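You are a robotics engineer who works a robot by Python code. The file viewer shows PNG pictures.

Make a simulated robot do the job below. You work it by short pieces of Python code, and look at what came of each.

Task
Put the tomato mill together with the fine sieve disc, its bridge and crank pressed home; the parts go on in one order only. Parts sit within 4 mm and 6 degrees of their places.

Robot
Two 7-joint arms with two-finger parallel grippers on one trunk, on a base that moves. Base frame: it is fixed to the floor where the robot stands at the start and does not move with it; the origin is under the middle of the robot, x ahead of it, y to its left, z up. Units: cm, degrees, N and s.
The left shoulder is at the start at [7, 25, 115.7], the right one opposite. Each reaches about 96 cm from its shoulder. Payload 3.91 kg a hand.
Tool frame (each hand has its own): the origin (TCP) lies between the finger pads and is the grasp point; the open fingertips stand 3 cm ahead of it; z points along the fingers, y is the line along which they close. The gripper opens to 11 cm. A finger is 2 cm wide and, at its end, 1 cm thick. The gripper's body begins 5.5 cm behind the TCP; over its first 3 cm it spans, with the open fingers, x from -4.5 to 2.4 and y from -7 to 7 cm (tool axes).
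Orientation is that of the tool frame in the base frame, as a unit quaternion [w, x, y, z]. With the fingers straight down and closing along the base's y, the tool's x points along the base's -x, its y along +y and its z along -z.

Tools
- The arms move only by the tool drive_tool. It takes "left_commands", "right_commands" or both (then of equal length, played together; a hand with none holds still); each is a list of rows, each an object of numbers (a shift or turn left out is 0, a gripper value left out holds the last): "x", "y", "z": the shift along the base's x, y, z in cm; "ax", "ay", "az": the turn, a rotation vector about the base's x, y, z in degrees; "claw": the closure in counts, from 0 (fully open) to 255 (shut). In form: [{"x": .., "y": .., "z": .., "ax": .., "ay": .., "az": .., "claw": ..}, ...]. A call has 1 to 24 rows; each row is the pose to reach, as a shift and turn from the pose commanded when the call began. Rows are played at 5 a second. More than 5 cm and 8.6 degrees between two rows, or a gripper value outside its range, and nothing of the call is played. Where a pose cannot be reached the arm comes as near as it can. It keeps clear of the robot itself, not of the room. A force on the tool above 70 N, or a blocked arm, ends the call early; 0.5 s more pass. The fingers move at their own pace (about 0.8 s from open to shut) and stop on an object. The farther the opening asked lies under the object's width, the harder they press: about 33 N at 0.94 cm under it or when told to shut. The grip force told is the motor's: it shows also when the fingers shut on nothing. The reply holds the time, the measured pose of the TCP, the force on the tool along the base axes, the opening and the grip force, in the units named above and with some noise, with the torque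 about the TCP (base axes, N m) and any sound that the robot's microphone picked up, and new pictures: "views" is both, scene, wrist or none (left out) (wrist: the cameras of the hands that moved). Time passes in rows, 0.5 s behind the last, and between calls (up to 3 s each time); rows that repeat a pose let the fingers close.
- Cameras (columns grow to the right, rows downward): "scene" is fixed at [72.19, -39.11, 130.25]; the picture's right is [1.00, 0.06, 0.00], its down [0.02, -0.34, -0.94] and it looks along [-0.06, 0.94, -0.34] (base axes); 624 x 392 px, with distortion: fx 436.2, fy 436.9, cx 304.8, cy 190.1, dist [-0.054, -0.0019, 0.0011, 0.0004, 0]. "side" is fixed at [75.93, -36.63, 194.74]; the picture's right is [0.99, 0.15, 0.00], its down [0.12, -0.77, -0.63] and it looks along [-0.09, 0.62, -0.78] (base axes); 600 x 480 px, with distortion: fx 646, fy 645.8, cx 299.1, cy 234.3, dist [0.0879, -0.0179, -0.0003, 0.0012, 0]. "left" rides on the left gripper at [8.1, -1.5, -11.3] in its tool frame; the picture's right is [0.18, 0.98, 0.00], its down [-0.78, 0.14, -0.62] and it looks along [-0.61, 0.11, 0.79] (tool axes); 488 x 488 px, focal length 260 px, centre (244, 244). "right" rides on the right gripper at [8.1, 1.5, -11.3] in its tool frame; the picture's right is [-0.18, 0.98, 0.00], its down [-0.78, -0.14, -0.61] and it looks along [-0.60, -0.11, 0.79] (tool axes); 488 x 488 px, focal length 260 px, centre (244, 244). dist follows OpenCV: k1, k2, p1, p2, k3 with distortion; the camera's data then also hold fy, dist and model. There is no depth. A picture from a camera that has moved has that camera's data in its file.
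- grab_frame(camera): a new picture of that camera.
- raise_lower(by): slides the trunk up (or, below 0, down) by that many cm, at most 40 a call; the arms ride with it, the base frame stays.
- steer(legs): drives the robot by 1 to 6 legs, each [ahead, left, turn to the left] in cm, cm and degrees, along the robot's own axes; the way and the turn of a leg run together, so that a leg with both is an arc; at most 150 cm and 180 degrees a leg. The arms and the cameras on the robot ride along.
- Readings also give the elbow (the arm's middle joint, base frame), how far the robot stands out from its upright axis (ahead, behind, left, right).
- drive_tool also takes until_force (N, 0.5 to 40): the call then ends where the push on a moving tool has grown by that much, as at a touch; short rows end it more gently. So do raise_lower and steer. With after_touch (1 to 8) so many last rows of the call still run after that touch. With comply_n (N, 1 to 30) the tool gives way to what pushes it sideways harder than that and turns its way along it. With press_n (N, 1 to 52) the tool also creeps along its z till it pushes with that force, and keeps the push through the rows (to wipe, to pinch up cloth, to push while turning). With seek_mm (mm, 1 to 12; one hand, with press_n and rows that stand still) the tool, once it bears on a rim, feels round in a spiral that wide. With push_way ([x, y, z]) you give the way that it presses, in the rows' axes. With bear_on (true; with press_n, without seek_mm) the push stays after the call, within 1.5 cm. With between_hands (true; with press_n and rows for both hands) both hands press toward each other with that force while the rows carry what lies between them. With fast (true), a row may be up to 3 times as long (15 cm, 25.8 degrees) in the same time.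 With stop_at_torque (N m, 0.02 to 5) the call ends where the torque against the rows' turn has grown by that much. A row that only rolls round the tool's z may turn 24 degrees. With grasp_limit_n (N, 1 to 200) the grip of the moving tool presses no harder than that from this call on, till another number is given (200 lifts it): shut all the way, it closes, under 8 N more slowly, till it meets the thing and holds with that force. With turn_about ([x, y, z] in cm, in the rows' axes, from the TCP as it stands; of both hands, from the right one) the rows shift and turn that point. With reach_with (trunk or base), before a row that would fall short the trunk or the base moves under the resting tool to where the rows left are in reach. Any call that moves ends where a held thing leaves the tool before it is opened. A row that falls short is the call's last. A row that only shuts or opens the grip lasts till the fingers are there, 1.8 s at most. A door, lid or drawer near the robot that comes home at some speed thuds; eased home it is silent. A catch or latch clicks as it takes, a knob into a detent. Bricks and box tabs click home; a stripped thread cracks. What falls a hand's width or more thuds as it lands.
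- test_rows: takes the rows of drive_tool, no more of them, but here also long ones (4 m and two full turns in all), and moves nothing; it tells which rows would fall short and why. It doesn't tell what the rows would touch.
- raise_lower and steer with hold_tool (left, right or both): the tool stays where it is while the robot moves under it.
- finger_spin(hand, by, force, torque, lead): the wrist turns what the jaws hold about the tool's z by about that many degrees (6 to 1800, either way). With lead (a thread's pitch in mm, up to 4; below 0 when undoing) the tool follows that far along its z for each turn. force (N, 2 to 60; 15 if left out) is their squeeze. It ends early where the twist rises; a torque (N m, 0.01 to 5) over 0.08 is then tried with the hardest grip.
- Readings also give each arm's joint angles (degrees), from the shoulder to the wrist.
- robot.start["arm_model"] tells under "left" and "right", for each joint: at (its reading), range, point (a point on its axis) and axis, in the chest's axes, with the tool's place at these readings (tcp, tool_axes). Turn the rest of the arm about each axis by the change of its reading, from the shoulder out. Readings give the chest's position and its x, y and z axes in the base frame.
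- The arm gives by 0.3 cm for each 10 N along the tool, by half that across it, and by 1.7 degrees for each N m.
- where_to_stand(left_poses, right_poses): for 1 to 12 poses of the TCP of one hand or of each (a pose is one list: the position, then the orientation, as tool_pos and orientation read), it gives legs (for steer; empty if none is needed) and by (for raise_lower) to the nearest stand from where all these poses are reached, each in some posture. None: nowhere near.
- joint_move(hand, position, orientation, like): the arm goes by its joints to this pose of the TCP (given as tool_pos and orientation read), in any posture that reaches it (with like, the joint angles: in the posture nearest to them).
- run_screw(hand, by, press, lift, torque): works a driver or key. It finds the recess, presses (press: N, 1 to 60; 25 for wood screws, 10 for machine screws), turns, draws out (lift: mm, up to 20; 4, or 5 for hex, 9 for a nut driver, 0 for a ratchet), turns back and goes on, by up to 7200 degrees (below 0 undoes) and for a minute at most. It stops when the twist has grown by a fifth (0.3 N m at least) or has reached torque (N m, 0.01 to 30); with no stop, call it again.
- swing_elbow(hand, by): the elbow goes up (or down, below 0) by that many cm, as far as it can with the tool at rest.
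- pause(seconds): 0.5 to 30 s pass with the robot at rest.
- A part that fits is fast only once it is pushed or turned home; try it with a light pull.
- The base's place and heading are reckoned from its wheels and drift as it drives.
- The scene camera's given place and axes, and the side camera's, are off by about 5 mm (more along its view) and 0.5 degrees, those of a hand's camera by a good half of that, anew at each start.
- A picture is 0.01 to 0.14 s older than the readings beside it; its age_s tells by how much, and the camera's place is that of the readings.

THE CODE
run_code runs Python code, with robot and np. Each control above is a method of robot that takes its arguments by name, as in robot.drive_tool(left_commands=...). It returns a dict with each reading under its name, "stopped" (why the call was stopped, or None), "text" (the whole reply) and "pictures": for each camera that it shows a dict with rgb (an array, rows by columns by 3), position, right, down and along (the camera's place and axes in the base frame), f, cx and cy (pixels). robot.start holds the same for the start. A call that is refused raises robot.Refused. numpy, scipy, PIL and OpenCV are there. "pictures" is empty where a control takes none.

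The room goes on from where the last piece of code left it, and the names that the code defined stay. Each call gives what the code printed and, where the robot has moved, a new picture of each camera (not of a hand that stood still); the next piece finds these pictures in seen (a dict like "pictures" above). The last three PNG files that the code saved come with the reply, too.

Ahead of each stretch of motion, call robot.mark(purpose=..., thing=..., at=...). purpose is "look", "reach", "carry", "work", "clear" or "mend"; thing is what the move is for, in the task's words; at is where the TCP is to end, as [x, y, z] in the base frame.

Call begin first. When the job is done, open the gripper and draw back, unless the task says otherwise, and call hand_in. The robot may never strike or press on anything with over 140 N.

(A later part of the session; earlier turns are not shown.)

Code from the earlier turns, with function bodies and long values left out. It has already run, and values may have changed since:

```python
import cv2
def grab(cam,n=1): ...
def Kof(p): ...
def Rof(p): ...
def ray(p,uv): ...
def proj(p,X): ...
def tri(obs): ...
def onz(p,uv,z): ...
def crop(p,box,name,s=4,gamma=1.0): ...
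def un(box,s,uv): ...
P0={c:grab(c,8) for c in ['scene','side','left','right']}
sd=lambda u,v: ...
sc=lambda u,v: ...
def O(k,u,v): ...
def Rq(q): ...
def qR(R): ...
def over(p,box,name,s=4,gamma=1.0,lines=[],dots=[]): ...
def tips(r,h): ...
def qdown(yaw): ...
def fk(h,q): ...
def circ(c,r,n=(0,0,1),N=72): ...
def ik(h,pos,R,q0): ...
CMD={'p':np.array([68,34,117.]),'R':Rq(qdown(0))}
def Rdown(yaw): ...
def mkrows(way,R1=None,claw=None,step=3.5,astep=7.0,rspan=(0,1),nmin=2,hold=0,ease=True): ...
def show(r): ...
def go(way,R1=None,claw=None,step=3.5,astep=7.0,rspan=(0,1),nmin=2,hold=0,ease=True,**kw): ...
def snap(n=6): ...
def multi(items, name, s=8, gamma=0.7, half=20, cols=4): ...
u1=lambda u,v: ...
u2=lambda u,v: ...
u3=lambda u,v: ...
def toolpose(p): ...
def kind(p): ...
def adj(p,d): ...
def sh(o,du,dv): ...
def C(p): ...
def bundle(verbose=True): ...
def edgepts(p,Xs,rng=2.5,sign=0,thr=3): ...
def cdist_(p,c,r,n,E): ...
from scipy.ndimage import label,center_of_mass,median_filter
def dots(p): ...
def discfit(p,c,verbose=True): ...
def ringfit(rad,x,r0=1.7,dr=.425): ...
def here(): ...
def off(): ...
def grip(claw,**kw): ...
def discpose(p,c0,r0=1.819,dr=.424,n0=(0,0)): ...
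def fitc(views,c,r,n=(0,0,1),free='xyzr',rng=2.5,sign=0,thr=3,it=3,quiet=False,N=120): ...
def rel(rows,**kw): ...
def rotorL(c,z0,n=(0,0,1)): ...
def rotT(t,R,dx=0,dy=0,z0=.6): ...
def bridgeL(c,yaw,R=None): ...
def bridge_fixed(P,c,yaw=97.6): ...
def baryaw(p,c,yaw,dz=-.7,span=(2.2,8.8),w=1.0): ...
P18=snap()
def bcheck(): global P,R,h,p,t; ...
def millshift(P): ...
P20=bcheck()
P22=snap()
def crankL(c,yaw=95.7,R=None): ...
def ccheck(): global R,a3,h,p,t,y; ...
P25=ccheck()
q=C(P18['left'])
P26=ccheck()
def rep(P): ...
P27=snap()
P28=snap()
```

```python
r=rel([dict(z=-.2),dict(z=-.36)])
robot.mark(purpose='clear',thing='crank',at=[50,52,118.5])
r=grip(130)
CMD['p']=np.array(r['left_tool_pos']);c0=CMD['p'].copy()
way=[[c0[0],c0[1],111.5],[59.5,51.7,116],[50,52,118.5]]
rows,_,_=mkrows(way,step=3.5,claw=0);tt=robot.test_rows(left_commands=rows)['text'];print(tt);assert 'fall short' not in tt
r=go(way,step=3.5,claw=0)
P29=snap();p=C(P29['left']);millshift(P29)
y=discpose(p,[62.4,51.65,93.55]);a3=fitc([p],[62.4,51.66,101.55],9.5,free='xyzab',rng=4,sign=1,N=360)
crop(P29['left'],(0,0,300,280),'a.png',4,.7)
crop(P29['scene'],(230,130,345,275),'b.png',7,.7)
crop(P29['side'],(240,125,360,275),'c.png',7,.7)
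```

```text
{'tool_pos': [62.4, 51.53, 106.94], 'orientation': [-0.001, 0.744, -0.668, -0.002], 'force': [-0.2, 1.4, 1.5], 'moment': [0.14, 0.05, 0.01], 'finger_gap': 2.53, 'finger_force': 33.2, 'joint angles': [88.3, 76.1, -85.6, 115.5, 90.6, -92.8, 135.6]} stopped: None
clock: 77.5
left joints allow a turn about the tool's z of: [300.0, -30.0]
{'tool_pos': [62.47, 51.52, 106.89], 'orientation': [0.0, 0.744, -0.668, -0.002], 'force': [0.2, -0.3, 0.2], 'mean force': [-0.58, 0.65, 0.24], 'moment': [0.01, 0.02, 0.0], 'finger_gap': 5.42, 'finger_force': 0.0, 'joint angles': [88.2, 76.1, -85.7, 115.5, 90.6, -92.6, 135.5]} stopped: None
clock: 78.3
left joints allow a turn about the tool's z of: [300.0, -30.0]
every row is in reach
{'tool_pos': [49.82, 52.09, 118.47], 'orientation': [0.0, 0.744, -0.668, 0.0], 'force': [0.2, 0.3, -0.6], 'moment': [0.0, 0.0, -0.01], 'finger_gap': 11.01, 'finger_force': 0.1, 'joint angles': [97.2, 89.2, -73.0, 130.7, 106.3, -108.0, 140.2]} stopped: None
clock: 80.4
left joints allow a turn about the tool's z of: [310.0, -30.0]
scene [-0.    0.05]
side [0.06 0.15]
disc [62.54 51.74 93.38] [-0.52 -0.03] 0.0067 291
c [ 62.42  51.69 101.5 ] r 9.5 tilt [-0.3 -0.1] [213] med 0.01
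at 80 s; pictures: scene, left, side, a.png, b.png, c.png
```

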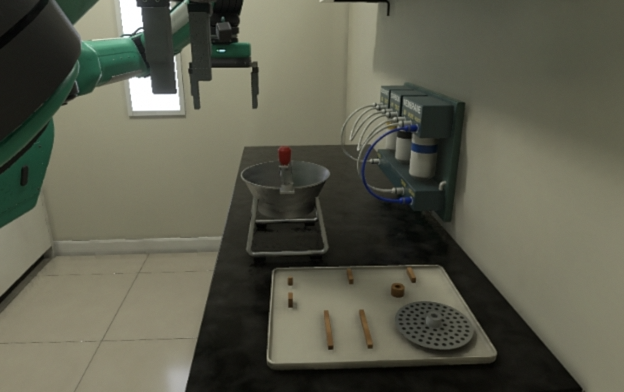

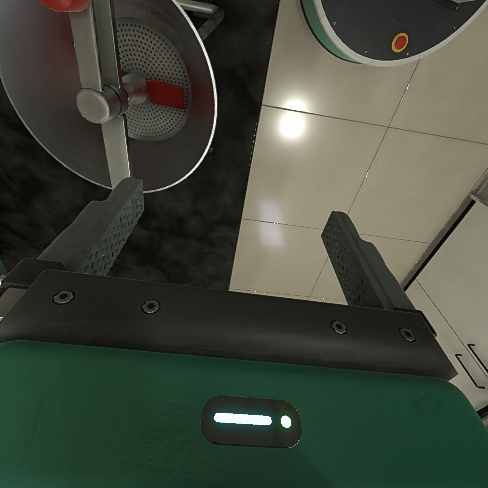

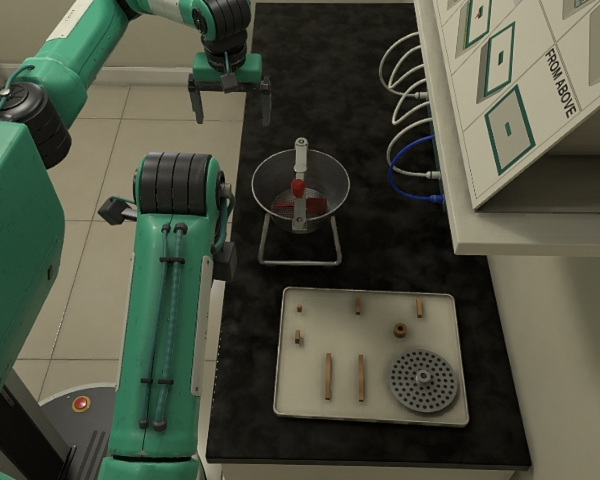

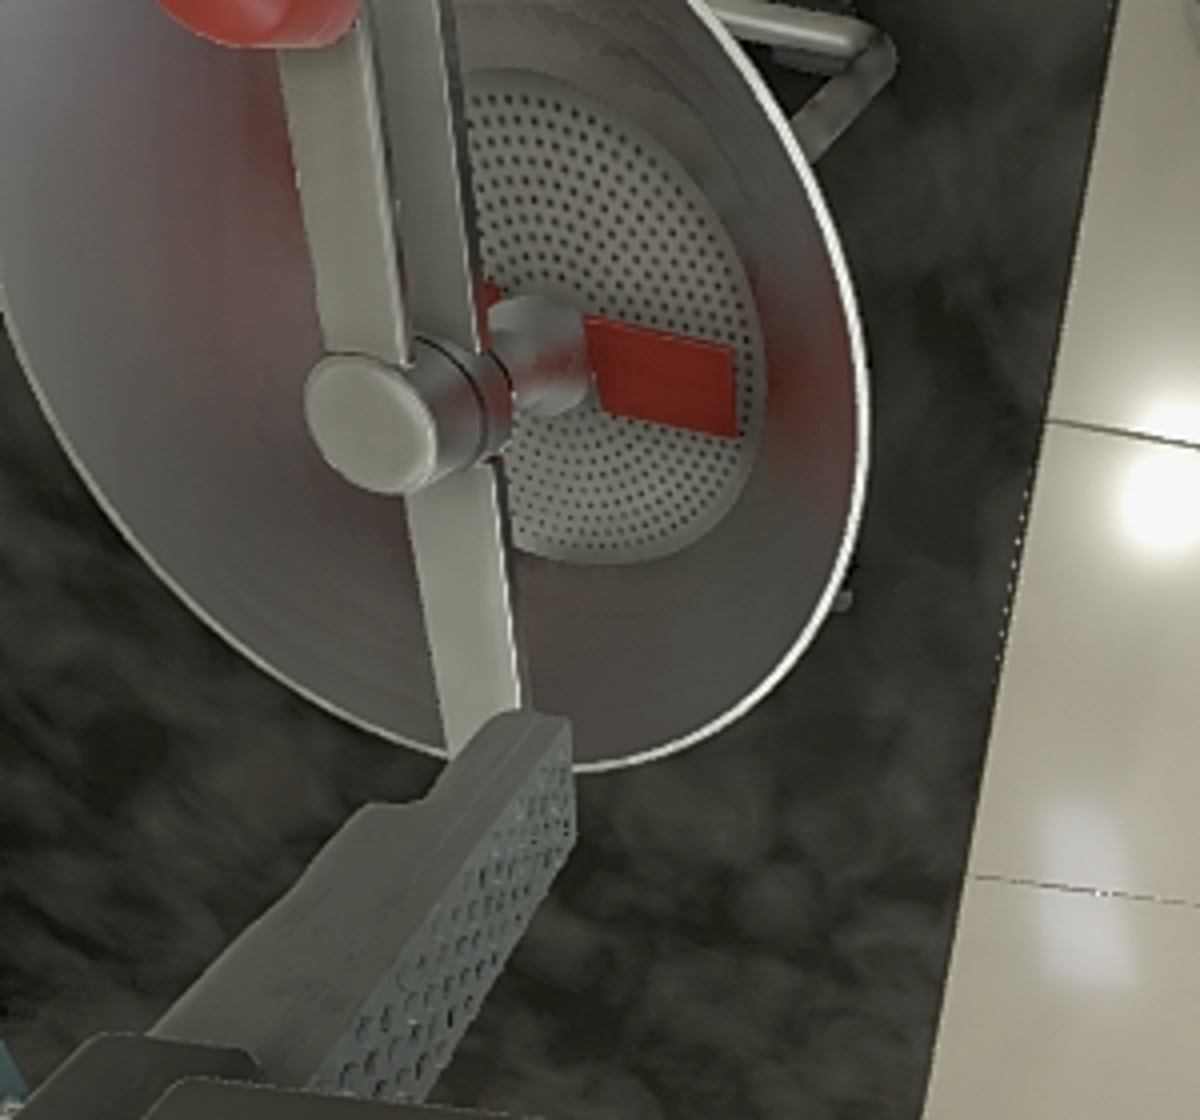

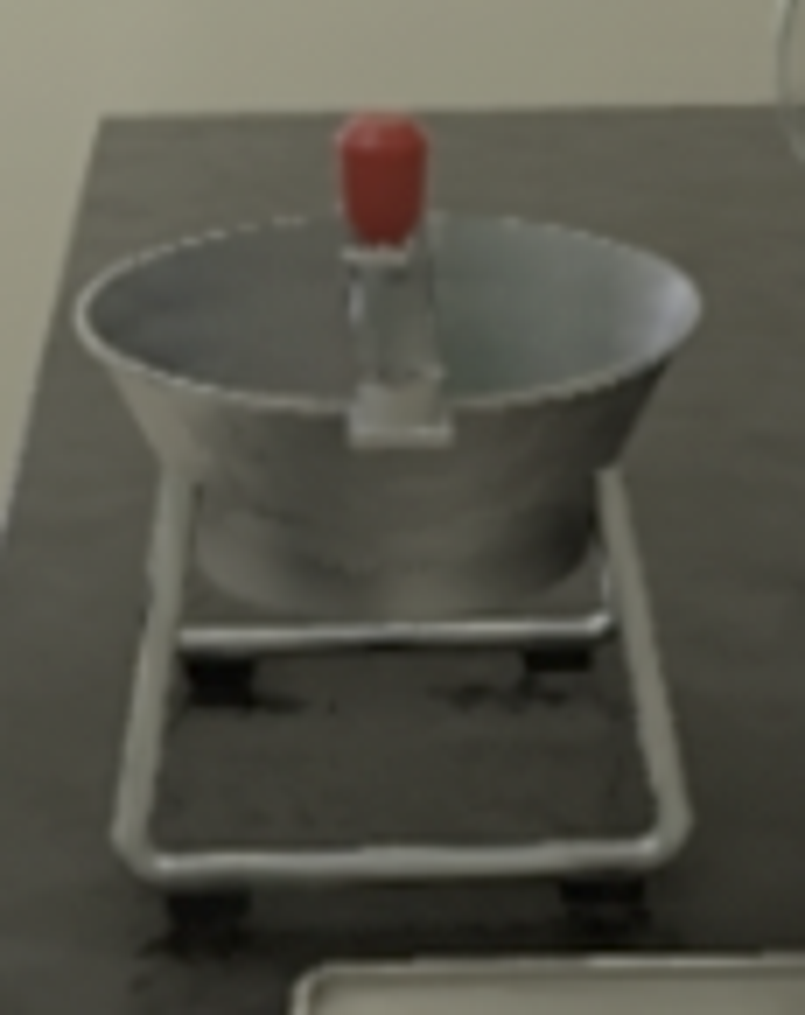

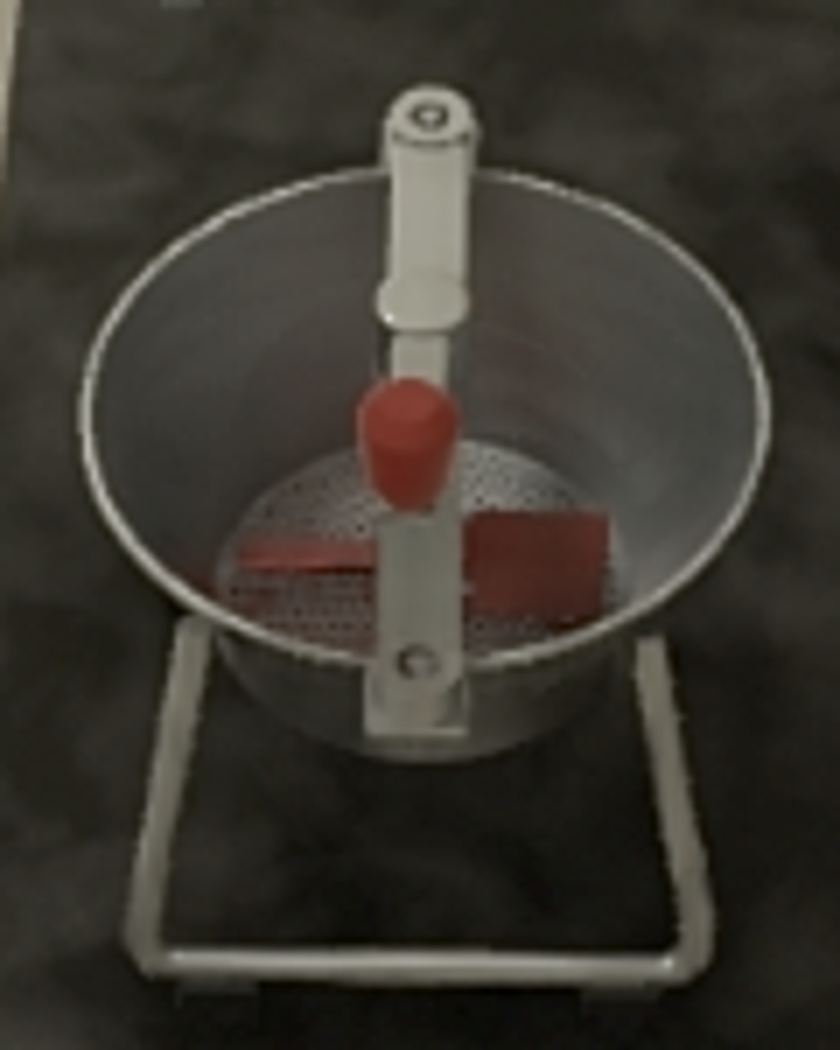

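```python
def knob(P):
    o=[]
    for c,b in(('scene',(272,140,298,168)),('side',(289,176,308,194))):
        a=P[c]['flt'][b[1]:b[3],b[0]:b[2]];w=np.clip((a[...,0]-a[...,1])/(a[...,0]+5)-.15,0,.3);v,u=center_of_mass(w);o.append((C(P[c]),(u+b[0],v+b[1])))
    return [np.round(x[1],2) for x in o]
print(knob(P27),knob(P29))
h=fitc([p],[62.42,51.7,105.65],1.2,free='xy',rng=4)
print('cap off axis',(h[:2]-a3[:2]).round(2),'disc off axis',(y[:2]-a3[:2]).round(2))
for c,b in(('side',(385,345,465,420)),):
    A=P0[c]['flt'].mean(2)[b[1]:b[3],b[0]:b[2]].astype(np.float32);B_=P29[c]['flt'].mean(2)[b[1]:b[3],b[0]:b[2]].astype(np.float32);print('coarse disc shift px',cv2.phaseCorrelate(A,B_)[0])
```

```text
[array([284.6 , 154.64]), array([297.83, 185.66])] [array([284.24, 154.95]), array([297.41, 186.09])]
c [ 62.44  51.67 105.65] r 1.2 tilt [0. 0.] [119] med 1.04
cap off axis [ 0.02 -0.01] disc off axis [0.12 0.05]
coarse disc shift px (0.05661571595172177, 0.510931684448849)
at 80 s; pictures: none, as the robot has not moved
```

Request:
hand_in()

```text
Handed in.
```

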